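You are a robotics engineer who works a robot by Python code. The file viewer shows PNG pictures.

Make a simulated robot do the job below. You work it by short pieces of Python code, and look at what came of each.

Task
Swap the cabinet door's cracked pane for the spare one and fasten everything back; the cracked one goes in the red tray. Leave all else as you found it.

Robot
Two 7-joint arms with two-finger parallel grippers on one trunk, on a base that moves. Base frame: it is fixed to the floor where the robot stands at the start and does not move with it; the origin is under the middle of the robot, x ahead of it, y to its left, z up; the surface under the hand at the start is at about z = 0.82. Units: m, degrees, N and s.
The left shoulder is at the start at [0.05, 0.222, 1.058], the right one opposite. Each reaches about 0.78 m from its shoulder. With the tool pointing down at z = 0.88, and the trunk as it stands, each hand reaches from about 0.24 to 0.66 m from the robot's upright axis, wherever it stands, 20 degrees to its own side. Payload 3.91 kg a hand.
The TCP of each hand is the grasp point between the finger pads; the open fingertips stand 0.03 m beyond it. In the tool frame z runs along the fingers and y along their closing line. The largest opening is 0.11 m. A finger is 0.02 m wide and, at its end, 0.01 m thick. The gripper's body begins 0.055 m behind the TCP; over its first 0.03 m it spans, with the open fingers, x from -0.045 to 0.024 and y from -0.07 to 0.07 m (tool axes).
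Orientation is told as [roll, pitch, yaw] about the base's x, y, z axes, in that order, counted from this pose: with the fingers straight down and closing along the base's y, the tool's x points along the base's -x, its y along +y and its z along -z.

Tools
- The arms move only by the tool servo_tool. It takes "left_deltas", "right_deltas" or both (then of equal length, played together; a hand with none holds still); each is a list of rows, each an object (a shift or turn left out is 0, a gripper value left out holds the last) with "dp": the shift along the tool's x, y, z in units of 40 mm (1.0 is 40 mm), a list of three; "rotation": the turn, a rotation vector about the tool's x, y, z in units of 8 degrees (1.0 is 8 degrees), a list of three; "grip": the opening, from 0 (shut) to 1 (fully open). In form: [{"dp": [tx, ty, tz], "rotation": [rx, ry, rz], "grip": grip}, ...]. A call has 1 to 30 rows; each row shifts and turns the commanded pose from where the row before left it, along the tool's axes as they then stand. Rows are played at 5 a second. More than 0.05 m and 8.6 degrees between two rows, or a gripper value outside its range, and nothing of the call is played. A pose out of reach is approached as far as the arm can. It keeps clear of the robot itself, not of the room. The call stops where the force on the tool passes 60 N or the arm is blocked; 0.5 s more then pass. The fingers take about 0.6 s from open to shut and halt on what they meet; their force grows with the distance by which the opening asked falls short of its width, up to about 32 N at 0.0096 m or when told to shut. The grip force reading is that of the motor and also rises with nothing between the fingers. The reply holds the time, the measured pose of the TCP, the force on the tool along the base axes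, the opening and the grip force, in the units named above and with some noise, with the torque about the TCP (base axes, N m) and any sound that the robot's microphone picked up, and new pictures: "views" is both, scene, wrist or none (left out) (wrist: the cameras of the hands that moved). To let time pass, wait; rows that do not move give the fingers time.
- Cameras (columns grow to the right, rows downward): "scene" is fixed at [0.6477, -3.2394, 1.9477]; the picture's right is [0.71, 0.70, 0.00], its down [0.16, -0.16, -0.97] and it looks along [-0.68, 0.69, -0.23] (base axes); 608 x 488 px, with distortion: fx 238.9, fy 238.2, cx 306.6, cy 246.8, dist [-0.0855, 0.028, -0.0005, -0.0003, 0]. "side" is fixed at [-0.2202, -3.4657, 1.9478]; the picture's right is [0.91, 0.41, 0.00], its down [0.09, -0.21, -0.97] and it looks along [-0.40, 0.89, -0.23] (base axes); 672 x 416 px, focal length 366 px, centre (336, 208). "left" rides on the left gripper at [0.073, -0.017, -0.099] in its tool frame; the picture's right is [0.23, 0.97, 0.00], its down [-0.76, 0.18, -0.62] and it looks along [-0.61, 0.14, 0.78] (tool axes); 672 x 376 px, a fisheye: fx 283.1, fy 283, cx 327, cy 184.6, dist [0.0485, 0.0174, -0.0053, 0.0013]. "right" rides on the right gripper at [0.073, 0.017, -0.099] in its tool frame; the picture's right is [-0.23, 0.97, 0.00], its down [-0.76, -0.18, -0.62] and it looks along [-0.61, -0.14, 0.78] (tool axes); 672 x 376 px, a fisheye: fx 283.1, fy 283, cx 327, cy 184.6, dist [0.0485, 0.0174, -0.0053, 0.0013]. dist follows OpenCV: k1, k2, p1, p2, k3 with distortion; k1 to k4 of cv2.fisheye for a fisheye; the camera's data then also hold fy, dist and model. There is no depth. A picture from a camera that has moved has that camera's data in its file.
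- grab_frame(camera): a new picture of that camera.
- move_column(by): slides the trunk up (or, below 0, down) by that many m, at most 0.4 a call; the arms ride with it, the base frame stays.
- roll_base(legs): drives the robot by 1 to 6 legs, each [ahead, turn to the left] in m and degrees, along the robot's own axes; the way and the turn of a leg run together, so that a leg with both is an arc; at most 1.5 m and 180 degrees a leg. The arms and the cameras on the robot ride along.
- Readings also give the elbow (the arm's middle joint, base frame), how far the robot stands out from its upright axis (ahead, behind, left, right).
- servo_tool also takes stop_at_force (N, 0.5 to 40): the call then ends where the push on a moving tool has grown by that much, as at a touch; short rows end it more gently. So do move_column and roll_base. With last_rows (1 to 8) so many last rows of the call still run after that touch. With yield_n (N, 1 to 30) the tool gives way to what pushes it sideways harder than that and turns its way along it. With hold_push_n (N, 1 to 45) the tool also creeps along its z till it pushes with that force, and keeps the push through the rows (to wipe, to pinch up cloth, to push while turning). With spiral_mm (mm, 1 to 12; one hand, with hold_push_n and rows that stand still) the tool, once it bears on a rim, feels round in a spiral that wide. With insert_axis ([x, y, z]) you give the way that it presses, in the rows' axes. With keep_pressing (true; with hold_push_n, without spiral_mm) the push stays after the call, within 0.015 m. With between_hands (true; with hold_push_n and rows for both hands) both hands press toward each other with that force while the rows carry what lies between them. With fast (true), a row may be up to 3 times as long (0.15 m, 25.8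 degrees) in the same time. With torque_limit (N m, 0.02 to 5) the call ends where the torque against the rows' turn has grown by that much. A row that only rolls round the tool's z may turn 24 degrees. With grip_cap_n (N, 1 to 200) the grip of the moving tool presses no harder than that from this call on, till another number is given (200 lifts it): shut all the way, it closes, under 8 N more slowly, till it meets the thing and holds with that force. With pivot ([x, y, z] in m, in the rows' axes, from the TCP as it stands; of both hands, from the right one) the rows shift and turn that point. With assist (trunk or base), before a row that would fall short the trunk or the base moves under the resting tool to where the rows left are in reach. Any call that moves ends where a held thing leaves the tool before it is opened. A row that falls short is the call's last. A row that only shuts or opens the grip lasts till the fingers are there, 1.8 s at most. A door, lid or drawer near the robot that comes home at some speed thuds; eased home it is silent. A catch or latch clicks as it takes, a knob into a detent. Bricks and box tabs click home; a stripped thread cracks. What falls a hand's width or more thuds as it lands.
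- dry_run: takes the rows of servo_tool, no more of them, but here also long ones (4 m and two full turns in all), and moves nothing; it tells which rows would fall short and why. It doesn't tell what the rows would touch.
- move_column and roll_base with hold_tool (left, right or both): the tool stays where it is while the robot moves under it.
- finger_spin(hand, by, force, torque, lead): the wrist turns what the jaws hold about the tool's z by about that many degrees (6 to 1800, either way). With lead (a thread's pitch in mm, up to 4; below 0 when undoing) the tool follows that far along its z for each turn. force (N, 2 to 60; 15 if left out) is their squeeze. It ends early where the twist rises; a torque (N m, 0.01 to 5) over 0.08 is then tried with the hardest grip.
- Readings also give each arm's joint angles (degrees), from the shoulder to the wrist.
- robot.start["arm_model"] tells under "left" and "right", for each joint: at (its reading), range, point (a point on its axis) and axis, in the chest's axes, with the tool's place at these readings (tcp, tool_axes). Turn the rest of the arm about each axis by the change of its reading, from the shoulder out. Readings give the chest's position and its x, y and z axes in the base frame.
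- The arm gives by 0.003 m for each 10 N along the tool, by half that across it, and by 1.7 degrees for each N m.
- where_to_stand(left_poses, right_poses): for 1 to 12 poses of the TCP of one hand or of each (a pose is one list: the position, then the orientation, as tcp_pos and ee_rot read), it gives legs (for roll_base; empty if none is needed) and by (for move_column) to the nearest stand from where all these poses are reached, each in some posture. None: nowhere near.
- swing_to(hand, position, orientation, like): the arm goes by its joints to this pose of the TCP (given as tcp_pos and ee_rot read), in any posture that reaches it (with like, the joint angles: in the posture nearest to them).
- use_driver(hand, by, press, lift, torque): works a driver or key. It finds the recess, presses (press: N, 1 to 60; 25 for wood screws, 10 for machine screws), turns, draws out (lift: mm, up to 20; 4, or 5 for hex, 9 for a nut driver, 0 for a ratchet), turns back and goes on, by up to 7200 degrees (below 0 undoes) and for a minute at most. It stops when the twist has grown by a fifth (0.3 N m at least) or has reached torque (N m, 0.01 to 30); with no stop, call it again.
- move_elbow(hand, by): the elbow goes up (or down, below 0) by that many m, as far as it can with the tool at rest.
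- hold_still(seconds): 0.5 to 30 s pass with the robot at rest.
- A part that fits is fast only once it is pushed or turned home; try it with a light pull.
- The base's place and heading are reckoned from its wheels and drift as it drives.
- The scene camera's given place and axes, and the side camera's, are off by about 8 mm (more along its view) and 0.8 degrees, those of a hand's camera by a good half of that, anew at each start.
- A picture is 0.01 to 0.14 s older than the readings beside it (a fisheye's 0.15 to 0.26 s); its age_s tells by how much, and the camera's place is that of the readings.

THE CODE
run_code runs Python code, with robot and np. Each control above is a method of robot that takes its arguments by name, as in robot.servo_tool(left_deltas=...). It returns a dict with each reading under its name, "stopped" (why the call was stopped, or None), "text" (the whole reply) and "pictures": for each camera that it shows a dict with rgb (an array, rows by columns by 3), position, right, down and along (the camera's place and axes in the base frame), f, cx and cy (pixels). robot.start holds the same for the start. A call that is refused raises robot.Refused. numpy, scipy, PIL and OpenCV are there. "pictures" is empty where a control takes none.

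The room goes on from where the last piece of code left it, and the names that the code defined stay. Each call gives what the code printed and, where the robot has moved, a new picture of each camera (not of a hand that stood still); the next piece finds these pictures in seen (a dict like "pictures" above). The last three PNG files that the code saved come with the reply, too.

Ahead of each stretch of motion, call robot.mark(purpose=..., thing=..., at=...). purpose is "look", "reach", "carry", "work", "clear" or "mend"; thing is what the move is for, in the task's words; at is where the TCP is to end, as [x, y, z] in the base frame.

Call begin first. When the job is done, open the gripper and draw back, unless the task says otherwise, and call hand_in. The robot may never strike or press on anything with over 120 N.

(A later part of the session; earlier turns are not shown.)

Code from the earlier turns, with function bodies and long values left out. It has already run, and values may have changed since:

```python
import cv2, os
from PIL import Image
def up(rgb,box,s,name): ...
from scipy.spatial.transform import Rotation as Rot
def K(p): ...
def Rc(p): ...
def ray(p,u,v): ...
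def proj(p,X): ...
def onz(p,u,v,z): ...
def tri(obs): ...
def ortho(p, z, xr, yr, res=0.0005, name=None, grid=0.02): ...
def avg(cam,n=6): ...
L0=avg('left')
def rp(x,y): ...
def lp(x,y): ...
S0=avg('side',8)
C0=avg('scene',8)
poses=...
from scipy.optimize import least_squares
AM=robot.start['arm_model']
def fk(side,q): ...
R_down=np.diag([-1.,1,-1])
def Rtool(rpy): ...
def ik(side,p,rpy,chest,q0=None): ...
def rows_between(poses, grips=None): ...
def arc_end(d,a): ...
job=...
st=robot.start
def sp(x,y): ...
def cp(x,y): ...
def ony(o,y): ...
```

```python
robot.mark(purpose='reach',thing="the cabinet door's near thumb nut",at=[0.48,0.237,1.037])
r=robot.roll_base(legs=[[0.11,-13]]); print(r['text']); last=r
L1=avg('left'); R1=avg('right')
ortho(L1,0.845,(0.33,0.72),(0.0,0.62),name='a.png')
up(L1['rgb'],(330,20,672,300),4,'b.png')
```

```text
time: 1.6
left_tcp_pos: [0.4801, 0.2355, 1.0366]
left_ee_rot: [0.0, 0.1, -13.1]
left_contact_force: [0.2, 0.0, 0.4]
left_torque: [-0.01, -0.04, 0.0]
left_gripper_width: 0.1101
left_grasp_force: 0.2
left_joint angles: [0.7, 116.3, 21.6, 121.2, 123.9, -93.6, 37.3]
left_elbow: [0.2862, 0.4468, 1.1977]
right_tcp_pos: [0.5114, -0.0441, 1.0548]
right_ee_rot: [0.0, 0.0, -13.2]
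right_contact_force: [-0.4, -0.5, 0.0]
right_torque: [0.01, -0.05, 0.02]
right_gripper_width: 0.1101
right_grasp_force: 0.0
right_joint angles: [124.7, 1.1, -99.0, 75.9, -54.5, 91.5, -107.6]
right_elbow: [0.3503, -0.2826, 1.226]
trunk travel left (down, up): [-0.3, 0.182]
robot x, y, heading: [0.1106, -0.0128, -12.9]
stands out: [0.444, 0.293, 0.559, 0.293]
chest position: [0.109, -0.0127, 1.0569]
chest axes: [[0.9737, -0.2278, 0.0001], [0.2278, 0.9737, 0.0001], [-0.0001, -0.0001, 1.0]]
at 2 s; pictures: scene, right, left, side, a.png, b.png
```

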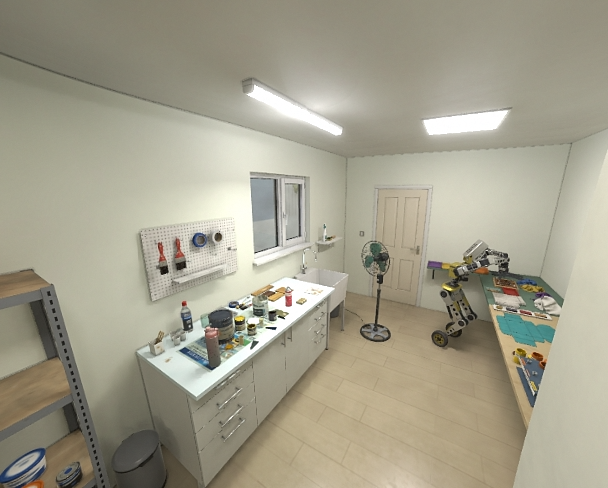

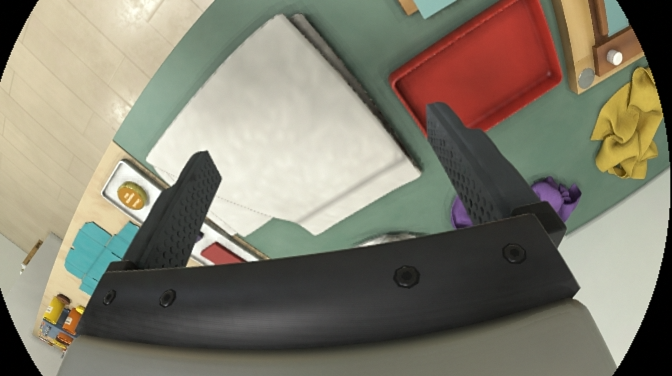

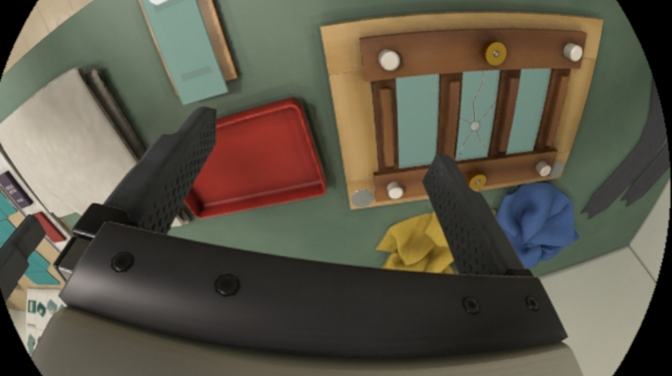

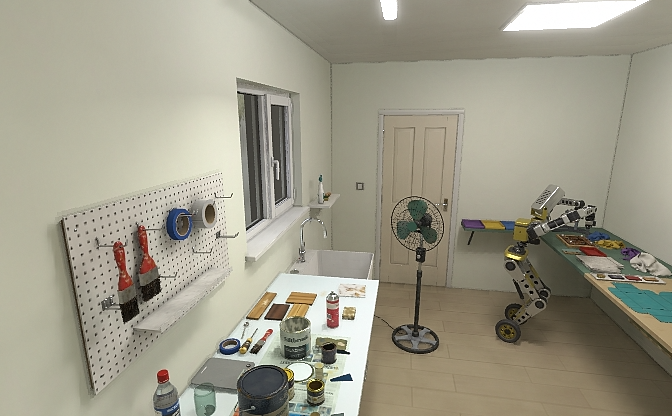

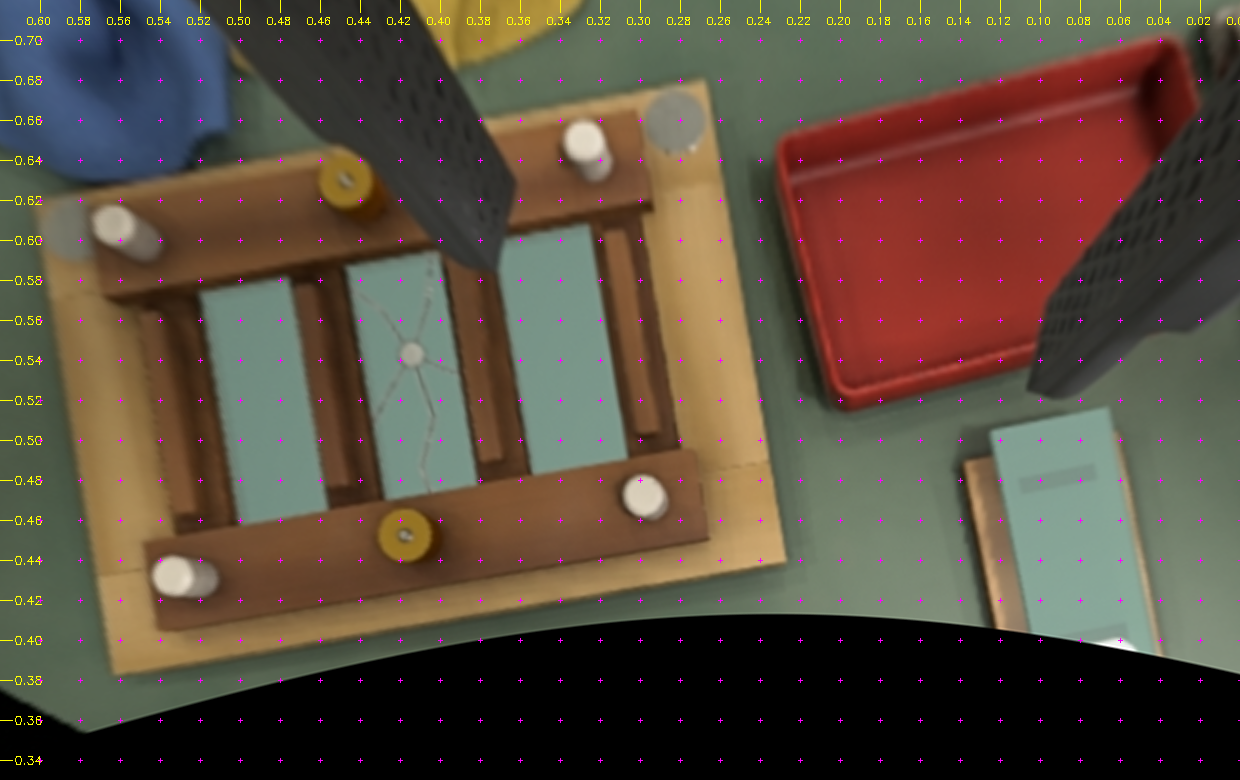

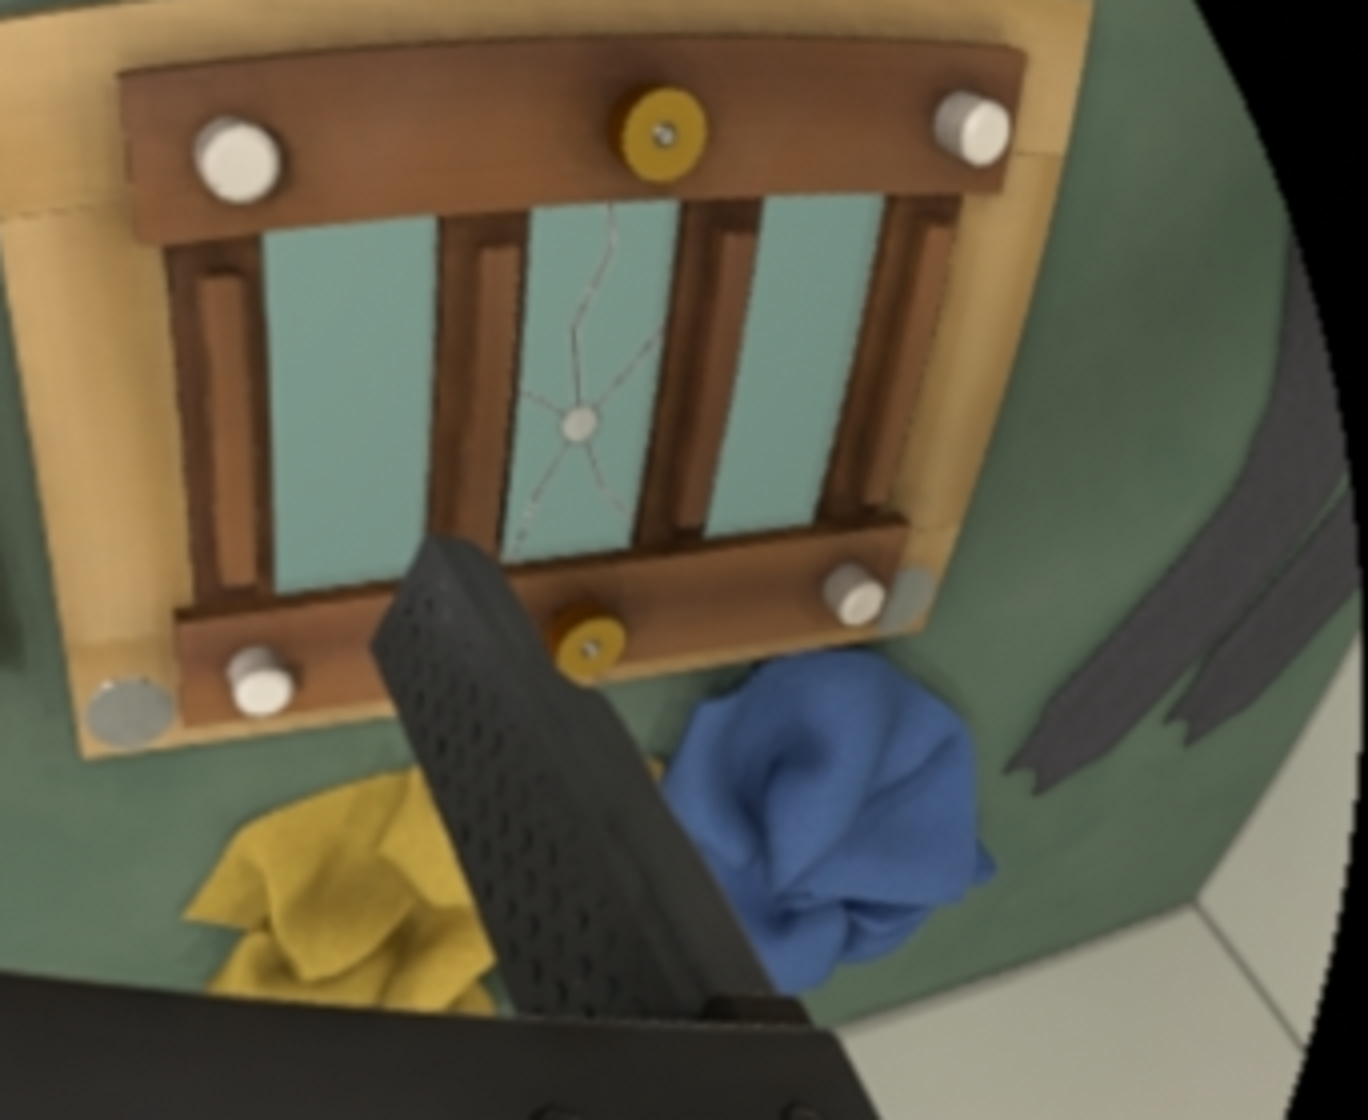

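```python
from scipy.spatial.transform import Slerp
def cur(side='left'):
    return np.array(last[side+'_tcp_pos'],float),Rtool(last[side+'_ee_rot'])
def asR(o): 
    o=np.asarray(o,float)
    return o if o.shape==(3,3) else (Rtool([0,0,float(o)]) if o.ndim==0 else Rtool(o))
def plan(wps,side='left',v=0.035,w=7.5,blend=0.02,start=None,vend=0.35):
    # wps: (pos, orientation, grip or None, [speed]); corners rounded, eased at both ends
    p0,Ra=cur(side) if start is None else start
    g0=last[side+'_gripper_width']/0.11
    P=[p0];RR=[Ra];G=[None];V=[]
    for wp in wps:
        P.append(np.array(wp[0],float));RR.append(asR(wp[1]));G.append(wp[2] if len(wp)>2 else None);V.append(wp[3] if len(wp)>3 else v)
    T=[0]
    for i in range(1,len(P)):
        ang=np.degrees(Rot.from_matrix(RR[i-1].T@RR[i]).magnitude())
        T.append(T[-1]+max(np.linalg.norm(P[i]-P[i-1])/V[i-1],ang/w,1e-3))
    T=np.array(T);P=np.array(P)
    tt=np.linspace(0,T[-1],2000); X=np.stack([np.interp(tt,T,P[:,k]) for k in range(3)],1)
    for i in range(1,len(P)-1):
        a=P[i-1]-P[i]; b=P[i+1]-P[i]; la=np.linalg.norm(a); lb=np.linalg.norm(b)
        if min(la,lb)<1e-5 or blend<=0: continue
        d=min(blend,la*.45,lb*.45); ta=T[i]-(T[i]-T[i-1])*d/la; tb=T[i]+(T[i+1]-T[i])*d/lb
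        m=(tt>=ta)&(tt<=tb); s=np.interp(tt[m],[ta,T[i],tb],[0,.5,1])[:,None]
        X[m]=(1-s)**2*(P[i]+a/la*d)+2*s*(1-s)*P[i]+s*s*(P[i]+b/lb*d)
    n=max(1,int(np.ceil(T[-1]+(1.0 if T[-1]>1 else 0))))
    wts=np.ones(n)
    if n>=3: wts[0]=0.6; wts[-1]=0.4
    ts=np.cumsum(wts)/wts.sum()*T[-1]; ts[-1]=T[-1]
    sl=Slerp(T,Rot.from_matrix(RR))
    poses=[(p0,Ra)]+[(np.array([np.interp(t,tt,X[:,k]) for k in range(3)]),sl(min(t,T[-1])).as_matrix()) for t in ts]
    grips=[]
    for t in ts:
        i=min(np.searchsorted(T,t-1e-9),len(T)-1); i=max(i,1)
        prev=[g for g in G[:i] if g is not None]
        if G[i] is None: grips.append(prev[-1] if prev else None)
        else:
            gp=prev[-1] if prev else min(g0,1.0); grips.append(float(np.clip(gp+(G[i]-gp)*(t-T[i-1])/(T[i]-T[i-1]),0,1)))
    return rows_between(poses,grips)
def brief(r,side='left'):
    print('t',r.get('time'),'stop:',r.get('stopped'),'| pos',r[side+'_tcp_pos'],'rot',r[side+'_ee_rot'],'F',r[side+'_contact_force'],'T',r[side+'_torque'],'w',r[side+'_gripper_width'],'g',r[side+'_grasp_force'],'q',r[side+'_joint angles'])
    known=('time','left_','right_','trunk travel','robot x','stands out','chest ')
    for l in r['text'].split('\n'):
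        if l.strip() and (not l.startswith(known) or 'mean' in l): print('   >>',l)
def play(rows,side='left',**kw):
    global last
    for i in range(0,len(rows),30):
        r=robot.servo_tool(**{side+'_deltas':rows[i:i+30]},**kw); last=r; brief(r,side)
        if r['stopped']: break
    return r
def go(wps,side='left',v=0.035,w=7.5,blend=0.02,**kw):
    return play(plan(wps,side,v,w,blend),side,**kw)
def W(mm): return mm/110.
def l1(x,y): return (L1,330+(x+.5)/4-.5,20+(y+.5)/4-.5)
for n,o in [('nut1',[l1(664,134),lp(606,274),rp(779,366)]),('nut2',[l1(590,650),rp(703,850)]),('knob1',[l1(239,164),lp(253,260),rp(435,462)]),('chip',[l1(579,424),lp(562,413),rp(675,629)])]:
    print(n,tri(o))
robot.mark(purpose='reach',thing="the near thumb nut",at=[0.452,0.405,0.945])
r=go([([0.452,0.405,0.945],9,W(50))])
L2=avg('left'); up(L2['rgb'],(0,0,672,376),2,'a.png')
```

```text
nut1 (array([0.4513, 0.4048, 0.8636]), [array([-1.2,  1.8]), array([-0.5, -1.8]), array([ 1.9, -0. ])])
nut2 (array([0.6291, 0.4453, 0.8475]), [array([-0.1,  0.3]), array([ 0.1, -0.2])])
knob1 (array([0.4702, 0.2935, 0.8628]), [array([-1. ,  1.8]), array([-0.6, -3. ]), array([2.4, 1.3])])
chip (array([0.5512, 0.4216, 0.8317]), [array([-0.9,  1.1]), array([-0.3, -1.9]), array([1.7, 0.7])])
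t 3.5 stop: None | pos [0.4525, 0.4038, 0.9438] rot [-0.3, -0.1, 8.7] F [0.1, -0.3, 0.6] T [0.01, 0.02, 0.02] w 0.05 g 0.0 q [47.1, 122.3, -49.2, 118.8, 110.3, -81.9, 25.0]
   >> left joints allow a turn about the tool's z of: [200.0, -160.0]
at 3 s; pictures: scene, left, side, a.png
```

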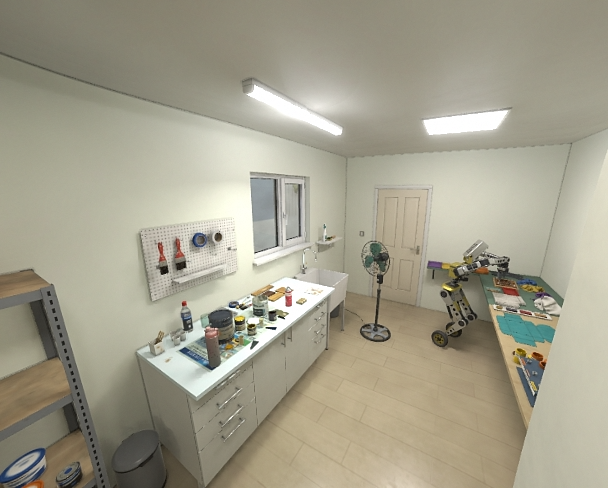

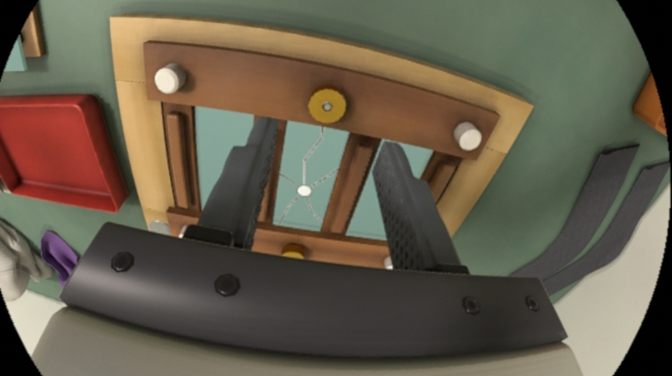

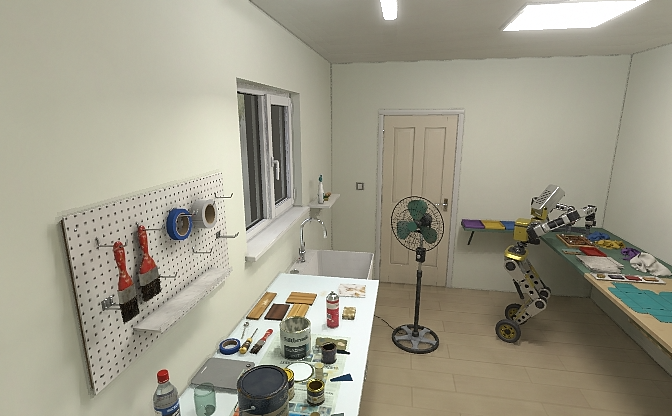

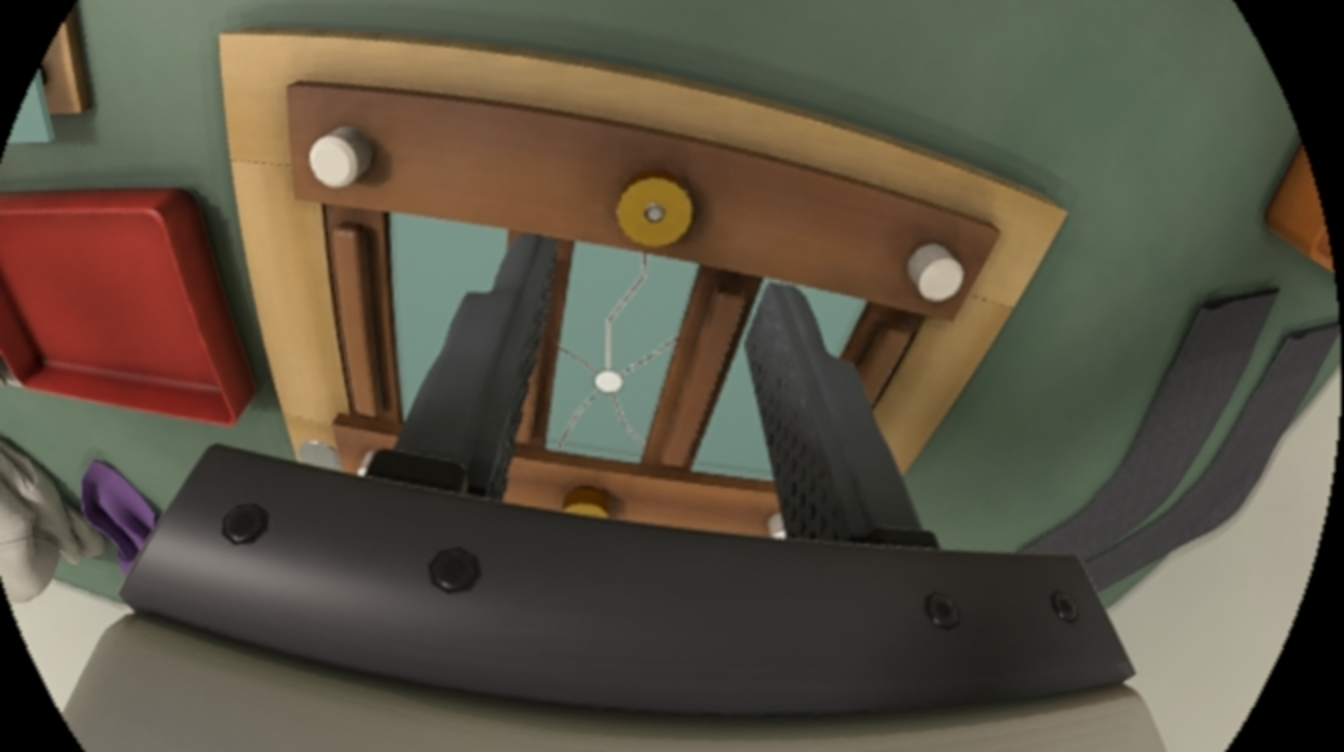

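```python
def crop(p,u,v,h=30,s=10,marks=()):
    u0=int(round(u))-h; v0=int(round(v))-h
    M=np.array([[s,0,-(u0-.5)*s-.5],[0,s,-(v0-.5)*s-.5]],float)
    im=cv2.warpAffine(p['rgb'],M,(2*h*s,2*h*s),flags=cv2.INTER_CUBIC)
    for k in range(0,2*h):
        if (u0+k)%5==0:
            x=int((k+.5)*s); cv2.line(im,(x,0),(x,6),(255,255,0),1)
            if (u0+k)%10==0: cv2.putText(im,str(u0+k),(x-12,18),0,0.4,(255,255,0),1)
        if (v0+k)%5==0:
            y=int((k+.5)*s); cv2.line(im,(0,y),(6,y),(255,255,0),1)
            if (v0+k)%10==0: cv2.putText(im,str(v0+k),(8,y+4),0,0.4,(255,255,0),1)
    for m in marks:
        q=M@np.array([m[0],m[1],1]); cv2.drawMarker(im,(int(round(q[0])),int(round(q[1]))),(255,0,255),cv2.MARKER_CROSS,7,1)
    return im
def sheet(ims,name,cols=2):
    while len(ims)%cols: ims=ims+[np.zeros_like(ims[0])]
    Image.fromarray(np.vstack([np.hstack(ims[i:i+cols]) for i in range(0,len(ims),cols)])).save(name)
r=robot.grab_frame(camera='left'); print(r['text'])
# nominal mount from the start data
pt,Rt=np.array(robot.start['left_tcp_pos']),Rtool(robot.start['left_ee_rot'])
p=robot.start['pictures']['left']
c_t=Rt.T@(p['position']-pt); Rc_t=Rt.T@Rc(p); print(c_t,Rc_t.T)
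camT=dict(p); camT['position']=c_t; camT['right'],camT['down'],camT['along']=Rc_t.T
def gam(p,g=0.6):
    q=dict(p); q['rgb']=(255*(p['rgb']/255.)**g).astype(np.uint8); return q
ims=[]
for p,w in ((L1,0.110),(L2,0.050)):
    for s in (-1,1):
        mk=[proj(camT,[x,s*w/2,z]) for x in (-.01,0,.01) for z in (0.03,0.02,0.0)]
        c=proj(camT,[0,s*w/2,0.02]); ims.append(crop(gam(p),c[0],c[1],40,8,mk))
sheet(ims,'a.png')
```

```text
taken
[ 0.07392973 -0.01697099 -0.0991    ] [[ 2.27500748e-01  9.73798547e-01  6.00000000e-04]
 [-7.61112128e-01  1.78171881e-01 -6.23600000e-01]
 [-6.07347785e-01  1.41440194e-01  7.81700000e-01]]
at 3 s; pictures: a.png
```

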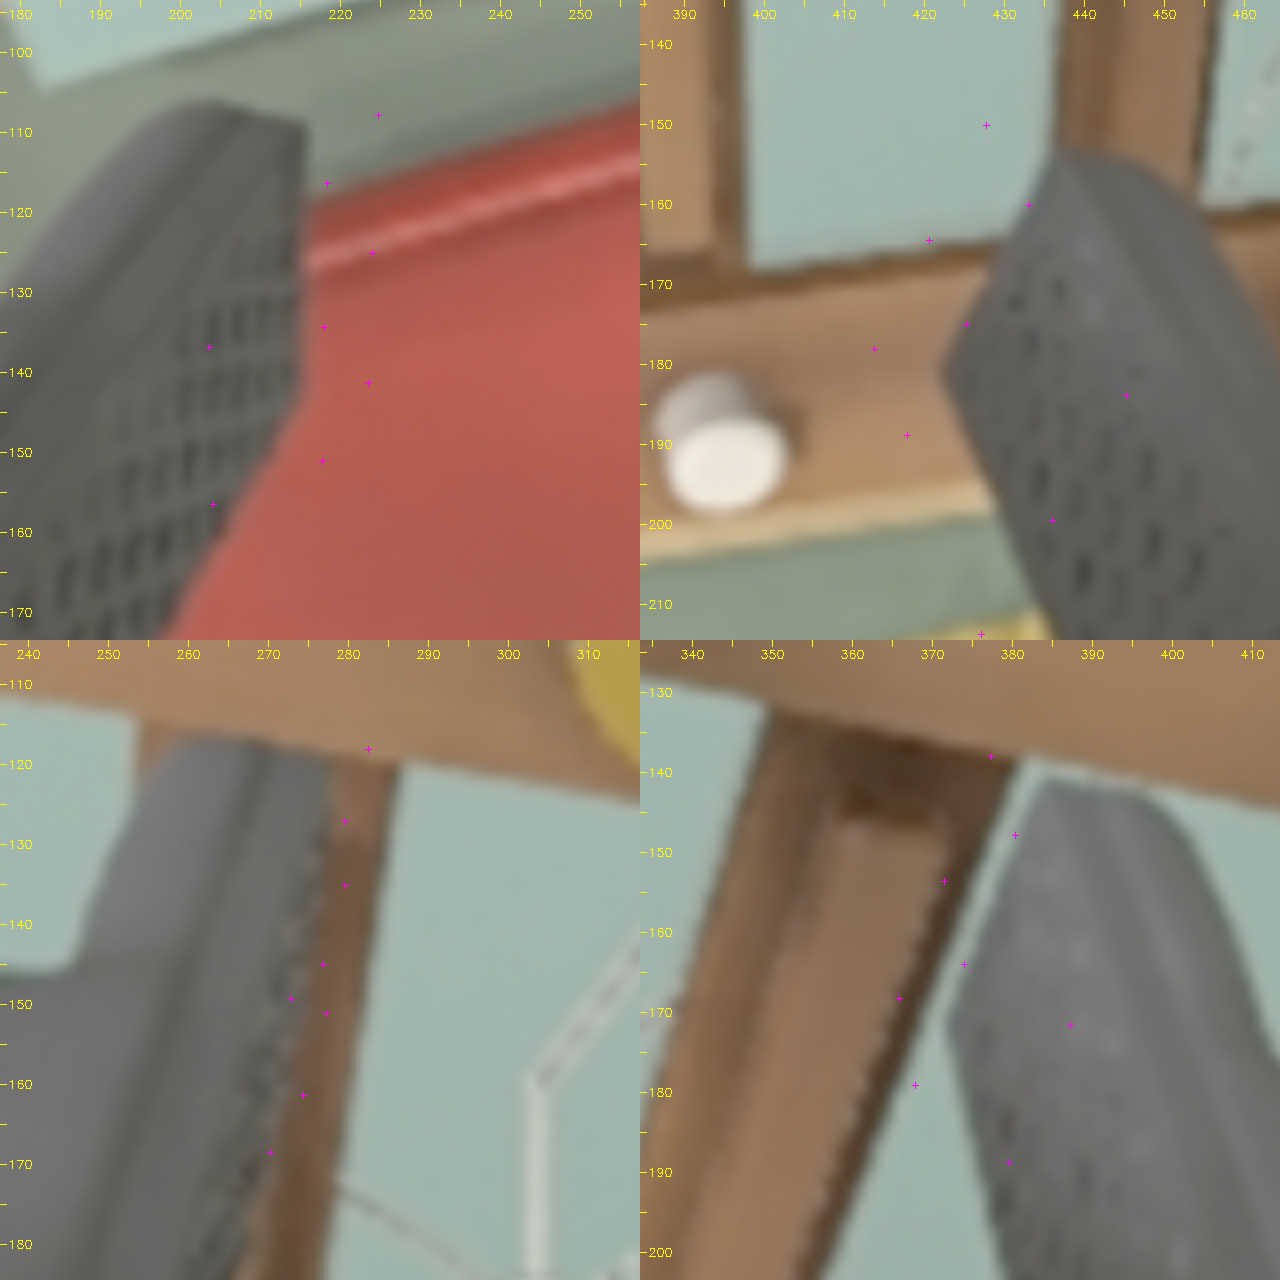

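```python
pts={'nut1':[0.4513,0.4048,0.8636],'knob1':[0.4702,0.2935,0.8628],'knob2':[0.432,0.517,0.863],'chip':[0.5512,0.4216,0.8317],'dc1':[0.44,0.227,0.843],'dc2':[0.383,0.565,0.843],'bc1':[0.451,0.266,0.85],'bc2':[0.406,0.539,0.85]}
for p,n in ((L0,'a.png'),(L1,'b.png'),(L2,'c.png')):
    sheet([crop(gam(p,0.8),*proj(p,X),20,8) for X in pts.values()],n,4)
```

```text
at 3 s; pictures: a.png, b.png, c.png
```

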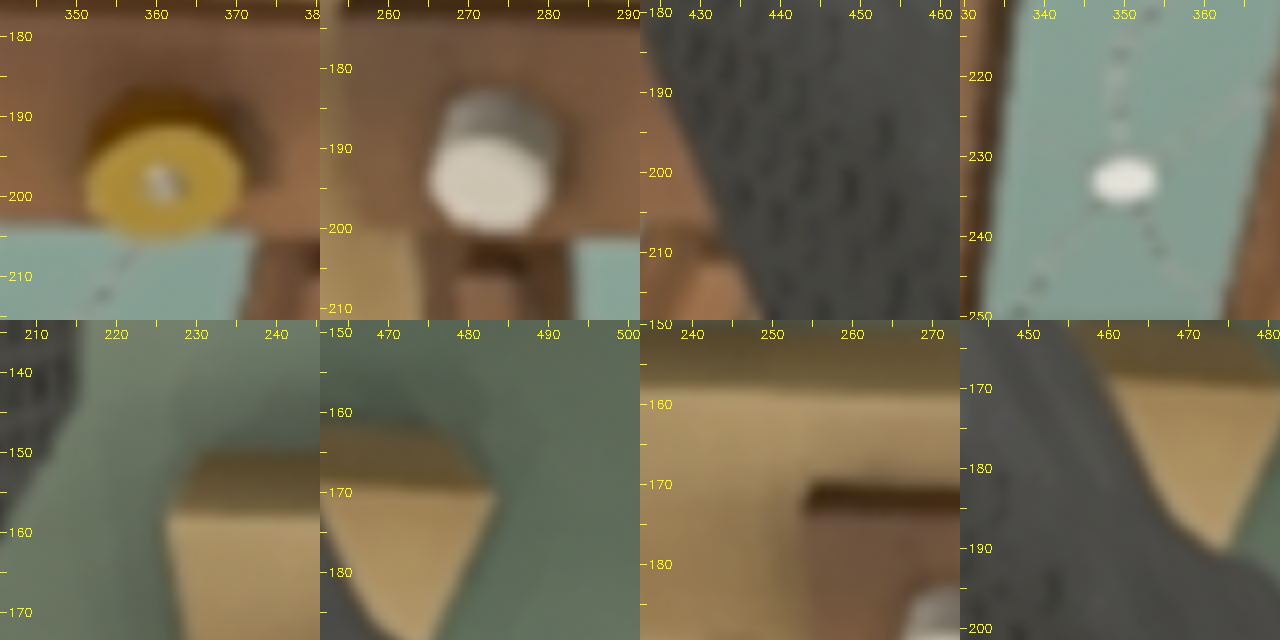

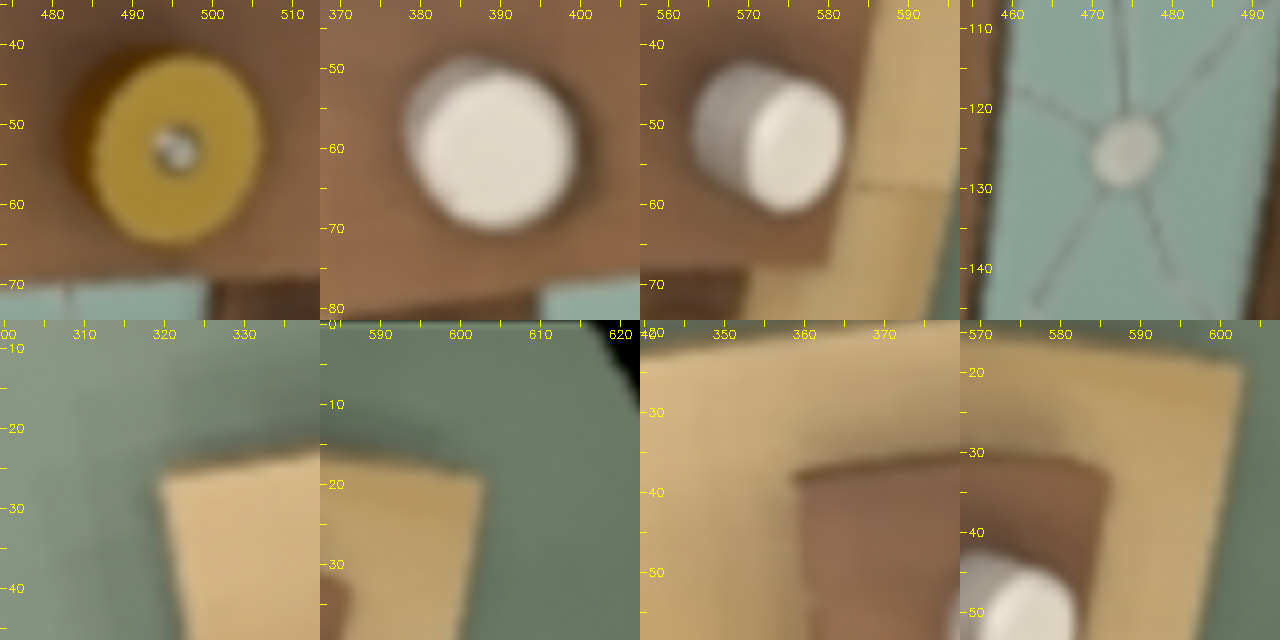

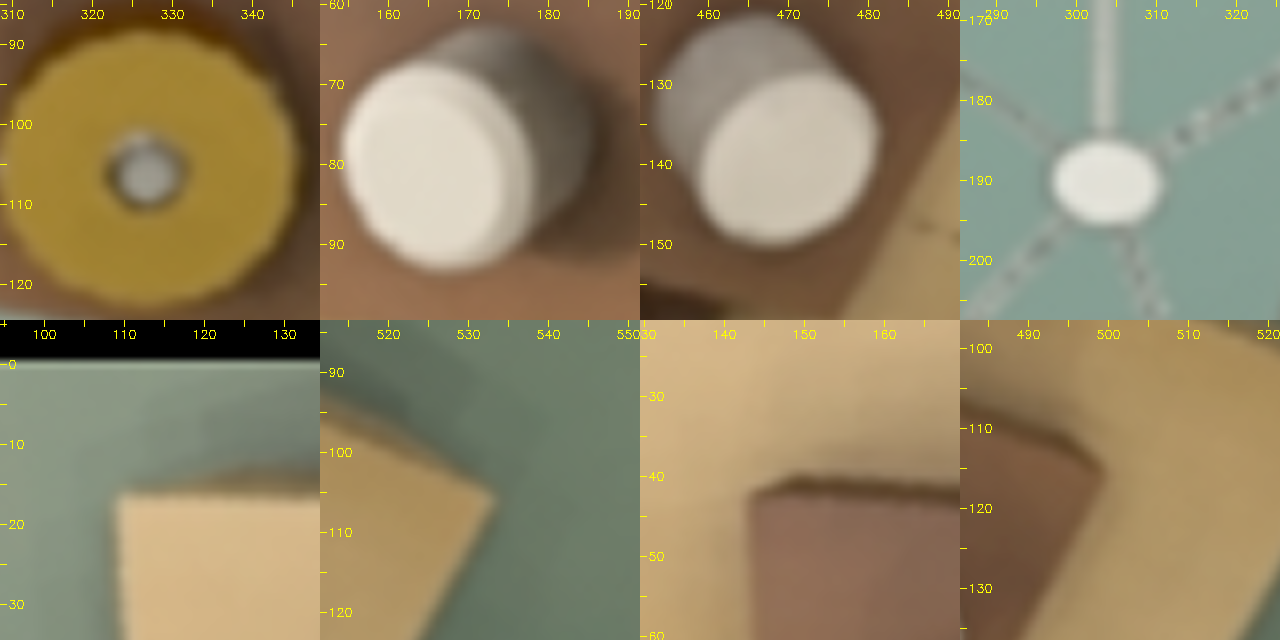

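```python
pt,Rt=cur(); print(Rt.T@(L2['position']-pt), (Rt.T@Rc(L2)).T)
for i in range(4):
    r=robot.grab_frame(camera='left'); print(r['pictures']['left']['position'],r['pictures']['left']['along'],list(r.keys()))
views={'L0':L0,'L1':L1,'L2':L2}
obs={'L0':{'nut1':(361.0,198.3),'knob1':(272.6,194.6),'chip':(350.1,233.0),'dc1':(226.2,157.7),'dc2':(483.6,170.0),'bc1':(253.9,173.6)},
'L1':{'nut1':(495.6,53.2),'knob1':(389.6,60.3),'knob2':(575.8,52.7),'chip':(474.3,125.5),'dc1':(319.5,26.0),'dc2':(603,19.5),'bc1':(358.6,38.6),'bc2':(586.5,32.5)},
'L2':{'nut1':(326.9,105.4),'knob1':(165.5,81.0),'knob2':(470,139.3),'chip':(303.8,190.3),'dc1':(109,16.2),'dc2':(533.6,105.7),'bc1':(142.8,42.5),'bc2':(499.8,115.5)}}
fobs=[(0.110,-1,1,215.7,108.7),(0.110,-1,-1,215.3,142.5),(0.110,1,1,436,153.2),(0.110,1,-1,422,181),(0.05,-1,1,278,119),(0.05,1,1,383.7,140.5),(0.05,1,-1,371.8,171)]
camT['position']=np.array([0.0733,-0.017,-0.099])
def corr(p,d=None):
    d=CAL if d is None else d
    q=dict(p); R=Rc(p); q['position']=p['position']+R@d[:3]; q['right'],q['down'],q['along']=(R@Rot.from_rotvec(d[3:6]).as_matrix()).T
    return q
def shift(p,b):
    q=dict(p); Rz=Rot.from_euler('z',b[2]).as_matrix(); q['position']=Rz@p['position']+[b[0],b[1],0]; q['right'],q['down'],q['along']=(Rz@Rc(p)).T; return q
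def bundle(usef=True,verbose=True,extra=None):
    names=sorted({n for o in obs.values() for n in o}); vn=list(obs)
    x0=np.r_[np.zeros(9),0.03,0.01,0.0,np.zeros(6*len(vn)),np.ravel([pts[n] for n in names])]
    def unpack(x): return x[:6],x[6:9],x[9:12],x[12:12+6*len(vn)].reshape(-1,6),dict(zip(names,x[12+6*len(vn):].reshape(-1,3)))
    def f(x):
        d,b,fg,dv,X=unpack(x); e=[]
        for k,vv in enumerate(vn):
            p=corr(corr(views[vv],dv[k]),d)
            if vv=='L0': p=shift(p,b)
            for n,uv in obs[vv].items(): e+=list((proj(p,X[n])-uv)/0.35)
        if usef:
            c=corr(camT,d)
            for w,s,sx,u,v in fobs: e+=list((proj(c,[sx*fg[1],s*(w/2+fg[2]),fg[0]])-[u,v])/0.6)
        e+=list(d[:3]/0.003)+list(d[3:]/0.006)+list(b/[0.003,0.003,0.006])+list((fg-[0.03,0.01,0])/[0.002,0.001,0.001])+list((dv/([0.0003]*3+[0.001]*3)).ravel())
        if extra: e+=list(extra(X))
        return np.array(e)
    s=least_squares(f,x0,x_scale=0.001); d,b,fg,dv,X=unpack(s.x)
    sd=np.sqrt(np.diag(np.linalg.inv(s.jac.T@s.jac)))
    if verbose:
        print('cost',s.cost,'n',len(s.fun),'cam dt(tool) mm',(Rc(camT)@d[:3]*1000).round(1),'rot deg',np.degrees(d[3:]).round(2),'sd',(sd[:3]*1000).round(1),np.degrees(sd[3:6]).round(2),'base',b.round(4),'fing',fg.round(4))
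        SD=dict(zip(names,sd[12+6*len(vn):].reshape(-1,3)))
        for n in names: print(n,X[n].round(4),(SD[n]*1000).round(1))
    return d,b,X
bundle(False); CAL,B0,XP=bundle(True)
```

```text
[ 0.07375739 -0.01693029 -0.10014161] [[ 2.28576428e-01  9.73591671e-01  6.03385253e-04]
 [-7.61620949e-01  1.79101085e-01 -6.22717971e-01]
 [-6.06364251e-01  1.41858012e-01  7.82427459e-01]]
[0.3819 0.3764 1.0439] [ 0.5799  0.2281 -0.7821] ['stopped', 'text', 'taken', 'pictures']
[0.3819 0.3764 1.0439] [ 0.5799  0.2281 -0.7821] ['stopped', 'text', 'taken', 'pictures']
[0.3819 0.3764 1.0439] [ 0.5799  0.2281 -0.7821] ['stopped', 'text', 'taken', 'pictures']
[0.3819 0.3764 1.0439] [ 0.5799  0.2281 -0.7821] ['stopped', 'text', 'taken', 'pictures']
cost 3.810449186170449 n 74 cam dt(tool) mm [1.5 0.8 0. ] rot deg [-0.08  0.13  0.25] sd [2.2 2.7 2.8] [0.2  0.26 0.24] base [-0.0009 -0.0007 -0.0028] fing [ 0.03  0.01 -0.  ]
bc1 [0.4481 0.2665 0.8588] [2.9 2.2 3.3]
bc2 [0.4039 0.5325 0.8568] [2.9 4.1 4.7]
chip [0.5443 0.4188 0.8421] [3.5 2.8 3.5]
dc1 [0.4375 0.2293 0.8505] [2.9 2.2 3.4]
dc2 [0.3821 0.5661 0.8463] [2.9 3.1 3.7]
knob1 [0.4652 0.2946 0.8725] [2.9 2.3 3.3]
knob2 [0.4291 0.5114 0.87  ] [3.  3.4 4.1]
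nut1 [0.4471 0.4032 0.8717] [2.9 2.4 3.3]
cost 10.24620297186554 n 88 cam dt(tool) mm [-3.1 -0.4  6. ] rot deg [-0.18  0.26  0.39] sd [0.5 1.1 1.5] [0.19 0.2  0.11] base [-0.0021 -0.0011 -0.0025] fing [0.0273 0.0095 0.0012]
bc1 [0.4534 0.2656 0.8508] [0.9 0.5 2.1]
bc2 [0.409  0.5342 0.8494] [0.9 3.1 4. ]
chip [0.5505 0.4193 0.8345] [1.3 0.9 2.3]
dc1 [0.4426 0.2282 0.8424] [0.9 0.6 2.2]
dc2 [0.387  0.5678 0.8392] [0.9 2.  2.8]
knob1 [0.4706 0.294  0.8648] [0.9 0.5 2.1]
knob2 [0.4344 0.5127 0.8628] [1.  2.2 3.2]
nut1 [0.4525 0.4035 0.8643] [0.8 0.6 2.2]
at 3 s; pictures: none, as the robot has not moved
```

```python
robot.mark(purpose='reach',thing="the near thumb nut",at=[0.4525,0.4035,0.881])
r=go([([0.4525,0.4035,0.889],9,W(40))],v=0.025)
L3=avg('left',4); views['L3']=L3
p=corr(L3)
sheet([crop(gam(L3,0.8),*proj(p,XP[n]),20,8,[proj(p,XP[n])]) for n in pts],'a.png',4)
up(L3['rgb'],(200,60,460,260),5,'b.png')
print({n:proj(p,XP[n]).round(1) for n in pts})
```

```text
t 5.0 stop: None | pos [0.4532, 0.4053, 0.8879] rot [0.3, 0.0, 9.4] F [0.0, 0.7, 0.1] T [-0.03, 0.03, -0.01] w 0.0403 g 0.1 q [44.9, 120.0, -57.5, 121.0, 103.8, -72.6, 27.8]
   >> left joints allow a turn about the tool's z of: [200.0, -170.0]
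{'nut1': array([326.7, 149. ]), 'knob1': array([117.1, 115.7]), 'knob2': array([501.9, 184.6]), 'chip': array([297.9, 234.2]), 'dc1': array([51.6, 30.7]), 'dc2': array([571. , 138.7]), 'bc1': array([89.8, 64.5]), 'bc2': array([535.8, 153.2])}
at 5 s; pictures: scene, left, side, a.png, b.png
```

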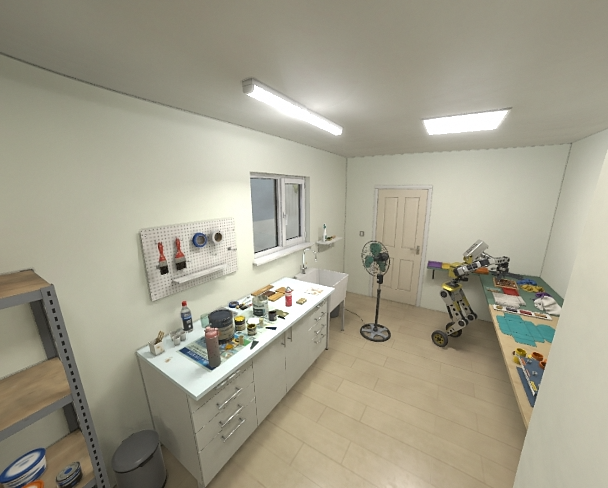

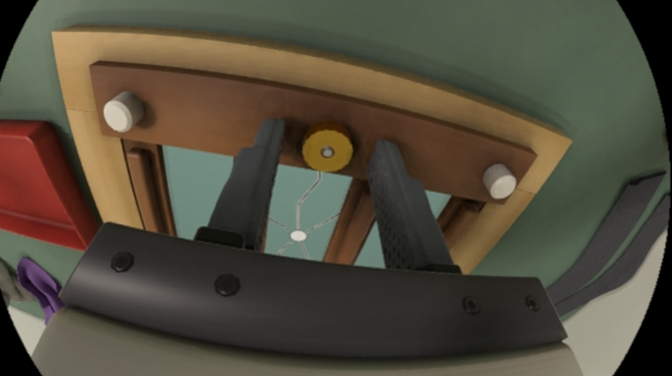

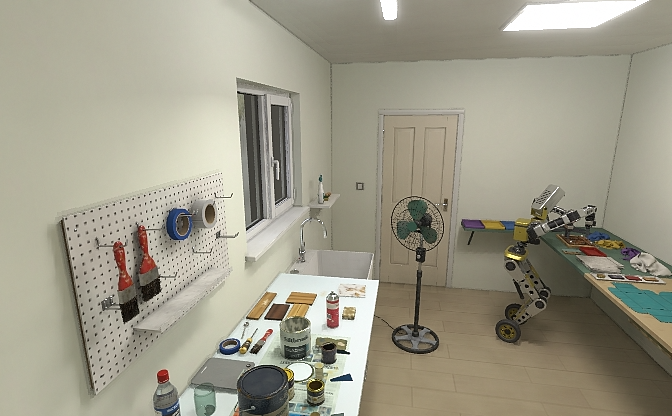

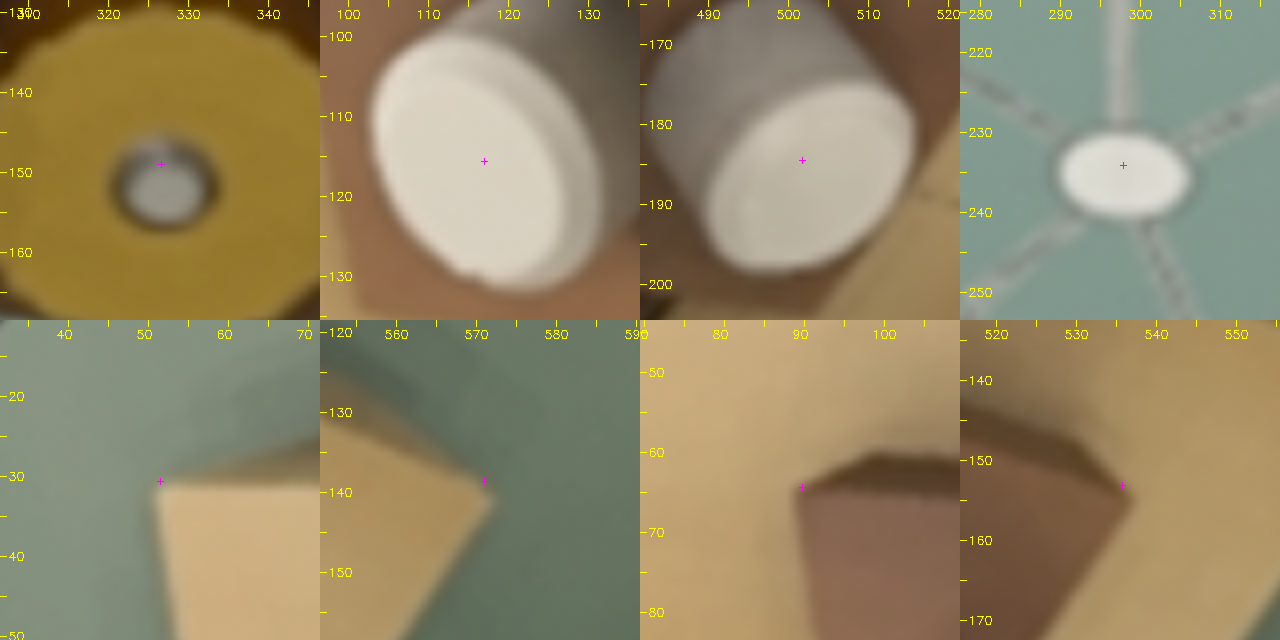

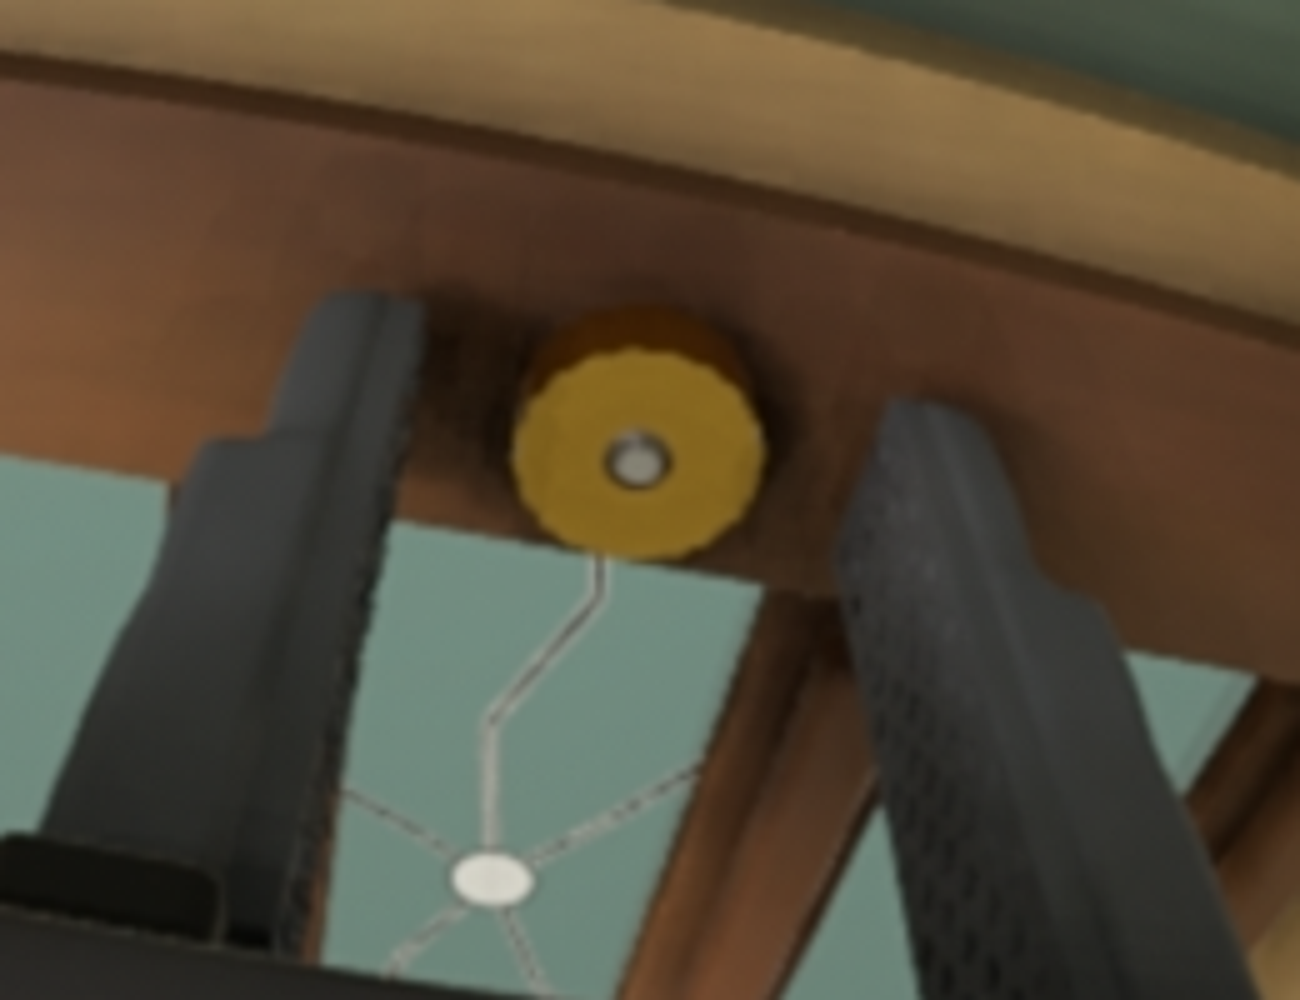

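```python
obs['L3']={'nut1':(327.3,150.9),'knob1':(116.3,116.6),'knob2':(502.8,186.6),'chip':(298.1,235.3),'dc1':(50.7,31.3),'dc2':(572.4,141.0),'bc1':(88.6,65),'bc2':(537.3,155)}
fobs+=[(0.0403,-1,1,284.6,120),(0.0403,1,1,377.2,139.2),(0.0403,1,-1,366.6,170)]
def flat(X): return [(X['dc1'][2]-X['dc2'][2])/0.0005,(X['bc1'][2]-X['bc2'][2])/0.0005,(X['knob1'][2]-X['knob2'][2])/0.0005]
CAL,B0,XP=bundle(True,extra=flat)
def toolpose(p):
    R=Rc(p)@Rc(camT).T; return p['position']-R@camT['position'],R
def rpy(R): return Rot.from_matrix(R@R_down).as_euler('xyz',degrees=True).round(2)
for v in (L1,L2,L3): t,R=toolpose(v); print(t.round(4),rpy(R))
ortho(corr(L2),0.84,(0.37,0.62),(0.22,0.58),res=0.0003,name='a.png',grid=0.01)
```

```text
cost 35.67437205563259 n 119 cam dt(tool) mm [-1.4 -1.1  3.8] rot deg [-0.14  0.36  0.44] sd [0.4 1.1 1.5] [0.15 0.13 0.1 ] base [-0.0015  0.0003 -0.0055] fing [0.0283 0.0098 0.0027]
bc1 [0.4511 0.2658 0.8547] [0.7 0.4 1.9]
bc2 [0.4069 0.5316 0.8548] [0.6 1.  1.9]
chip [0.5477 0.4185 0.8384] [1.  0.6 2. ]
dc1 [0.4406 0.2285 0.8458] [0.7 0.4 1.9]
dc2 [0.3853 0.564  0.8457] [0.6 1.1 1.9]
knob1 [0.4683 0.2939 0.8683] [0.7 0.4 1.9]
knob2 [0.432  0.5099 0.8682] [0.6 0.9 1.9]
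nut1 [0.4502 0.4026 0.8686] [0.7 0.4 2. ]
[0.4786 0.2343 1.0371] [ -0.02   0.   -13.06]
[0.4519 0.4038 0.9449] [-0.31 -0.04  8.76]
[0.4519 0.4036 0.8898] [ 0.31 -0.06  9.28]
at 5 s; pictures: a.png
```

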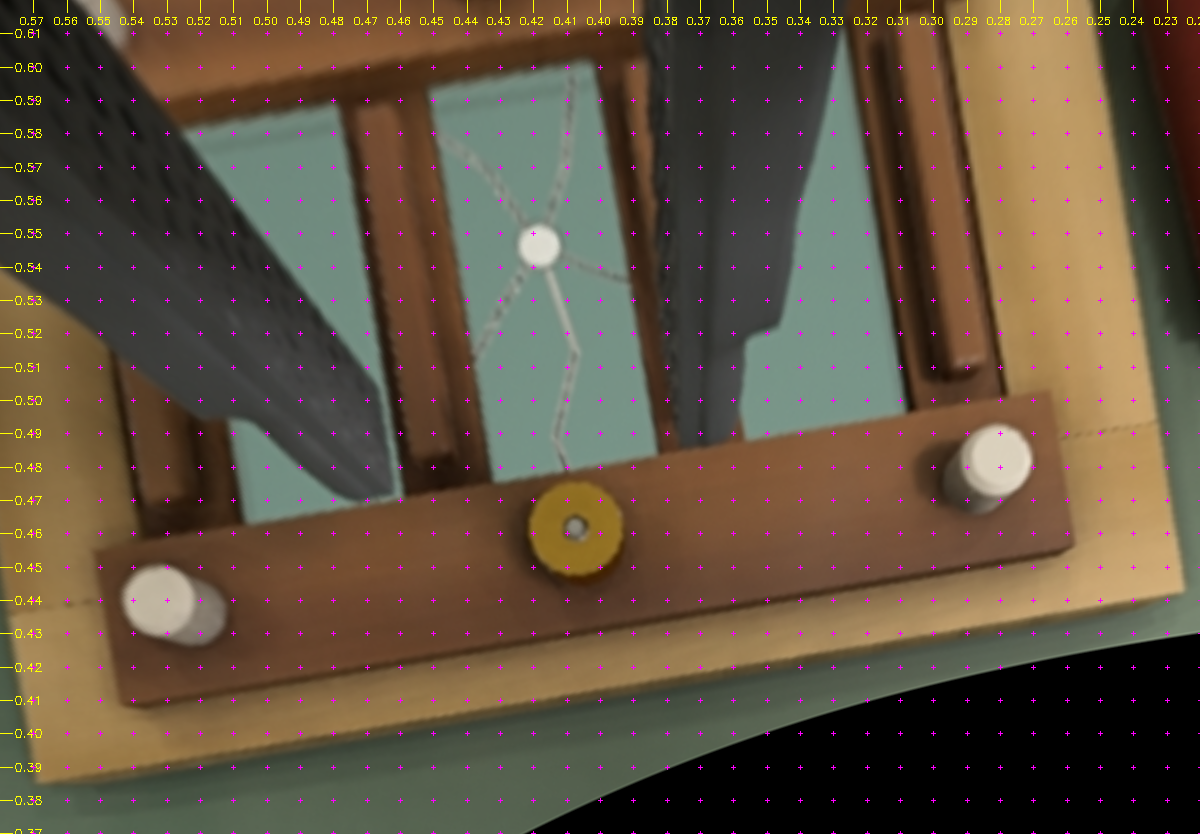

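```python
def actual(side='left'):
    return toolpose(robot.grab_frame(camera='left')['pictures']['left'])
CMD=[actual()[0],Rtool([0.28,0,9.35])]
def cur(side='left'):
    if side=='left': return CMD[0].copy(),CMD[1].copy()
    return np.array(last[side+'_tcp_pos'],float),Rtool(last[side+'_ee_rot'])
def resync():
    CMD[0],CMD[1]=actual()
def show():
    t,R=actual(); print('   actual',t.round(4),rpy(R),'cmd',CMD[0].round(4),rpy(CMD[1]))
def play(rows,side='left',**kw):
    global last
    for i in range(0,len(rows),30):
        r=robot.servo_tool(**{side+'_deltas':rows[i:i+30]},**kw); last=r; brief(r,side)
        if side=='left':
            if r['stopped'] or any(k in kw for k in ('hold_push_n','yield_n')): resync()
            else:
                for w in rows[i:i+30]:
                    CMD[0]=CMD[0]+CMD[1]@np.array(w.get('dp',[0,0,0]))*0.04
                    CMD[1]=CMD[1]@Rot.from_rotvec(np.radians(8*np.array(w.get('rotation',[0,0,0])))).as_matrix()
            show()
        if r['stopped']: break
    return r
r=go([([0.451,0.403,0.886],9.3,None,0.002),([0.451,0.403,0.877],9.3,None,0.001)],blend=0,stop_at_force=2.5)
```

```text
t 7.8 stop: stopped in row 12 (left hand): the force on the tool changed by as much as was asked; the commanded pose now lies on the row's line, as far along as the tool got | pos [0.4522, 0.4041, 0.8792] rot [0.2, 0.0, 9.4] F [0.8, -0.4, 0.1] T [-0.01, -0.01, 0.02] w 0.0403 g 0.1 q [44.4, 119.6, -58.9, 121.3, 102.8, -70.9, 28.2]
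   >> left joints allow a turn about the tool's z of: [200.0, -170.0]
   >> stopped in row 12 (left hand): the force on the tool changed by as much as was asked; the commanded pose now lies on the row's line, as far along as the tool got
   actual [0.452  0.4042 0.8801] [ 0.23 -0.02  9.35] cmd [0.452  0.4042 0.8801] [ 0.23 -0.02  9.35]
at 8 s; pictures: scene, left, side
```

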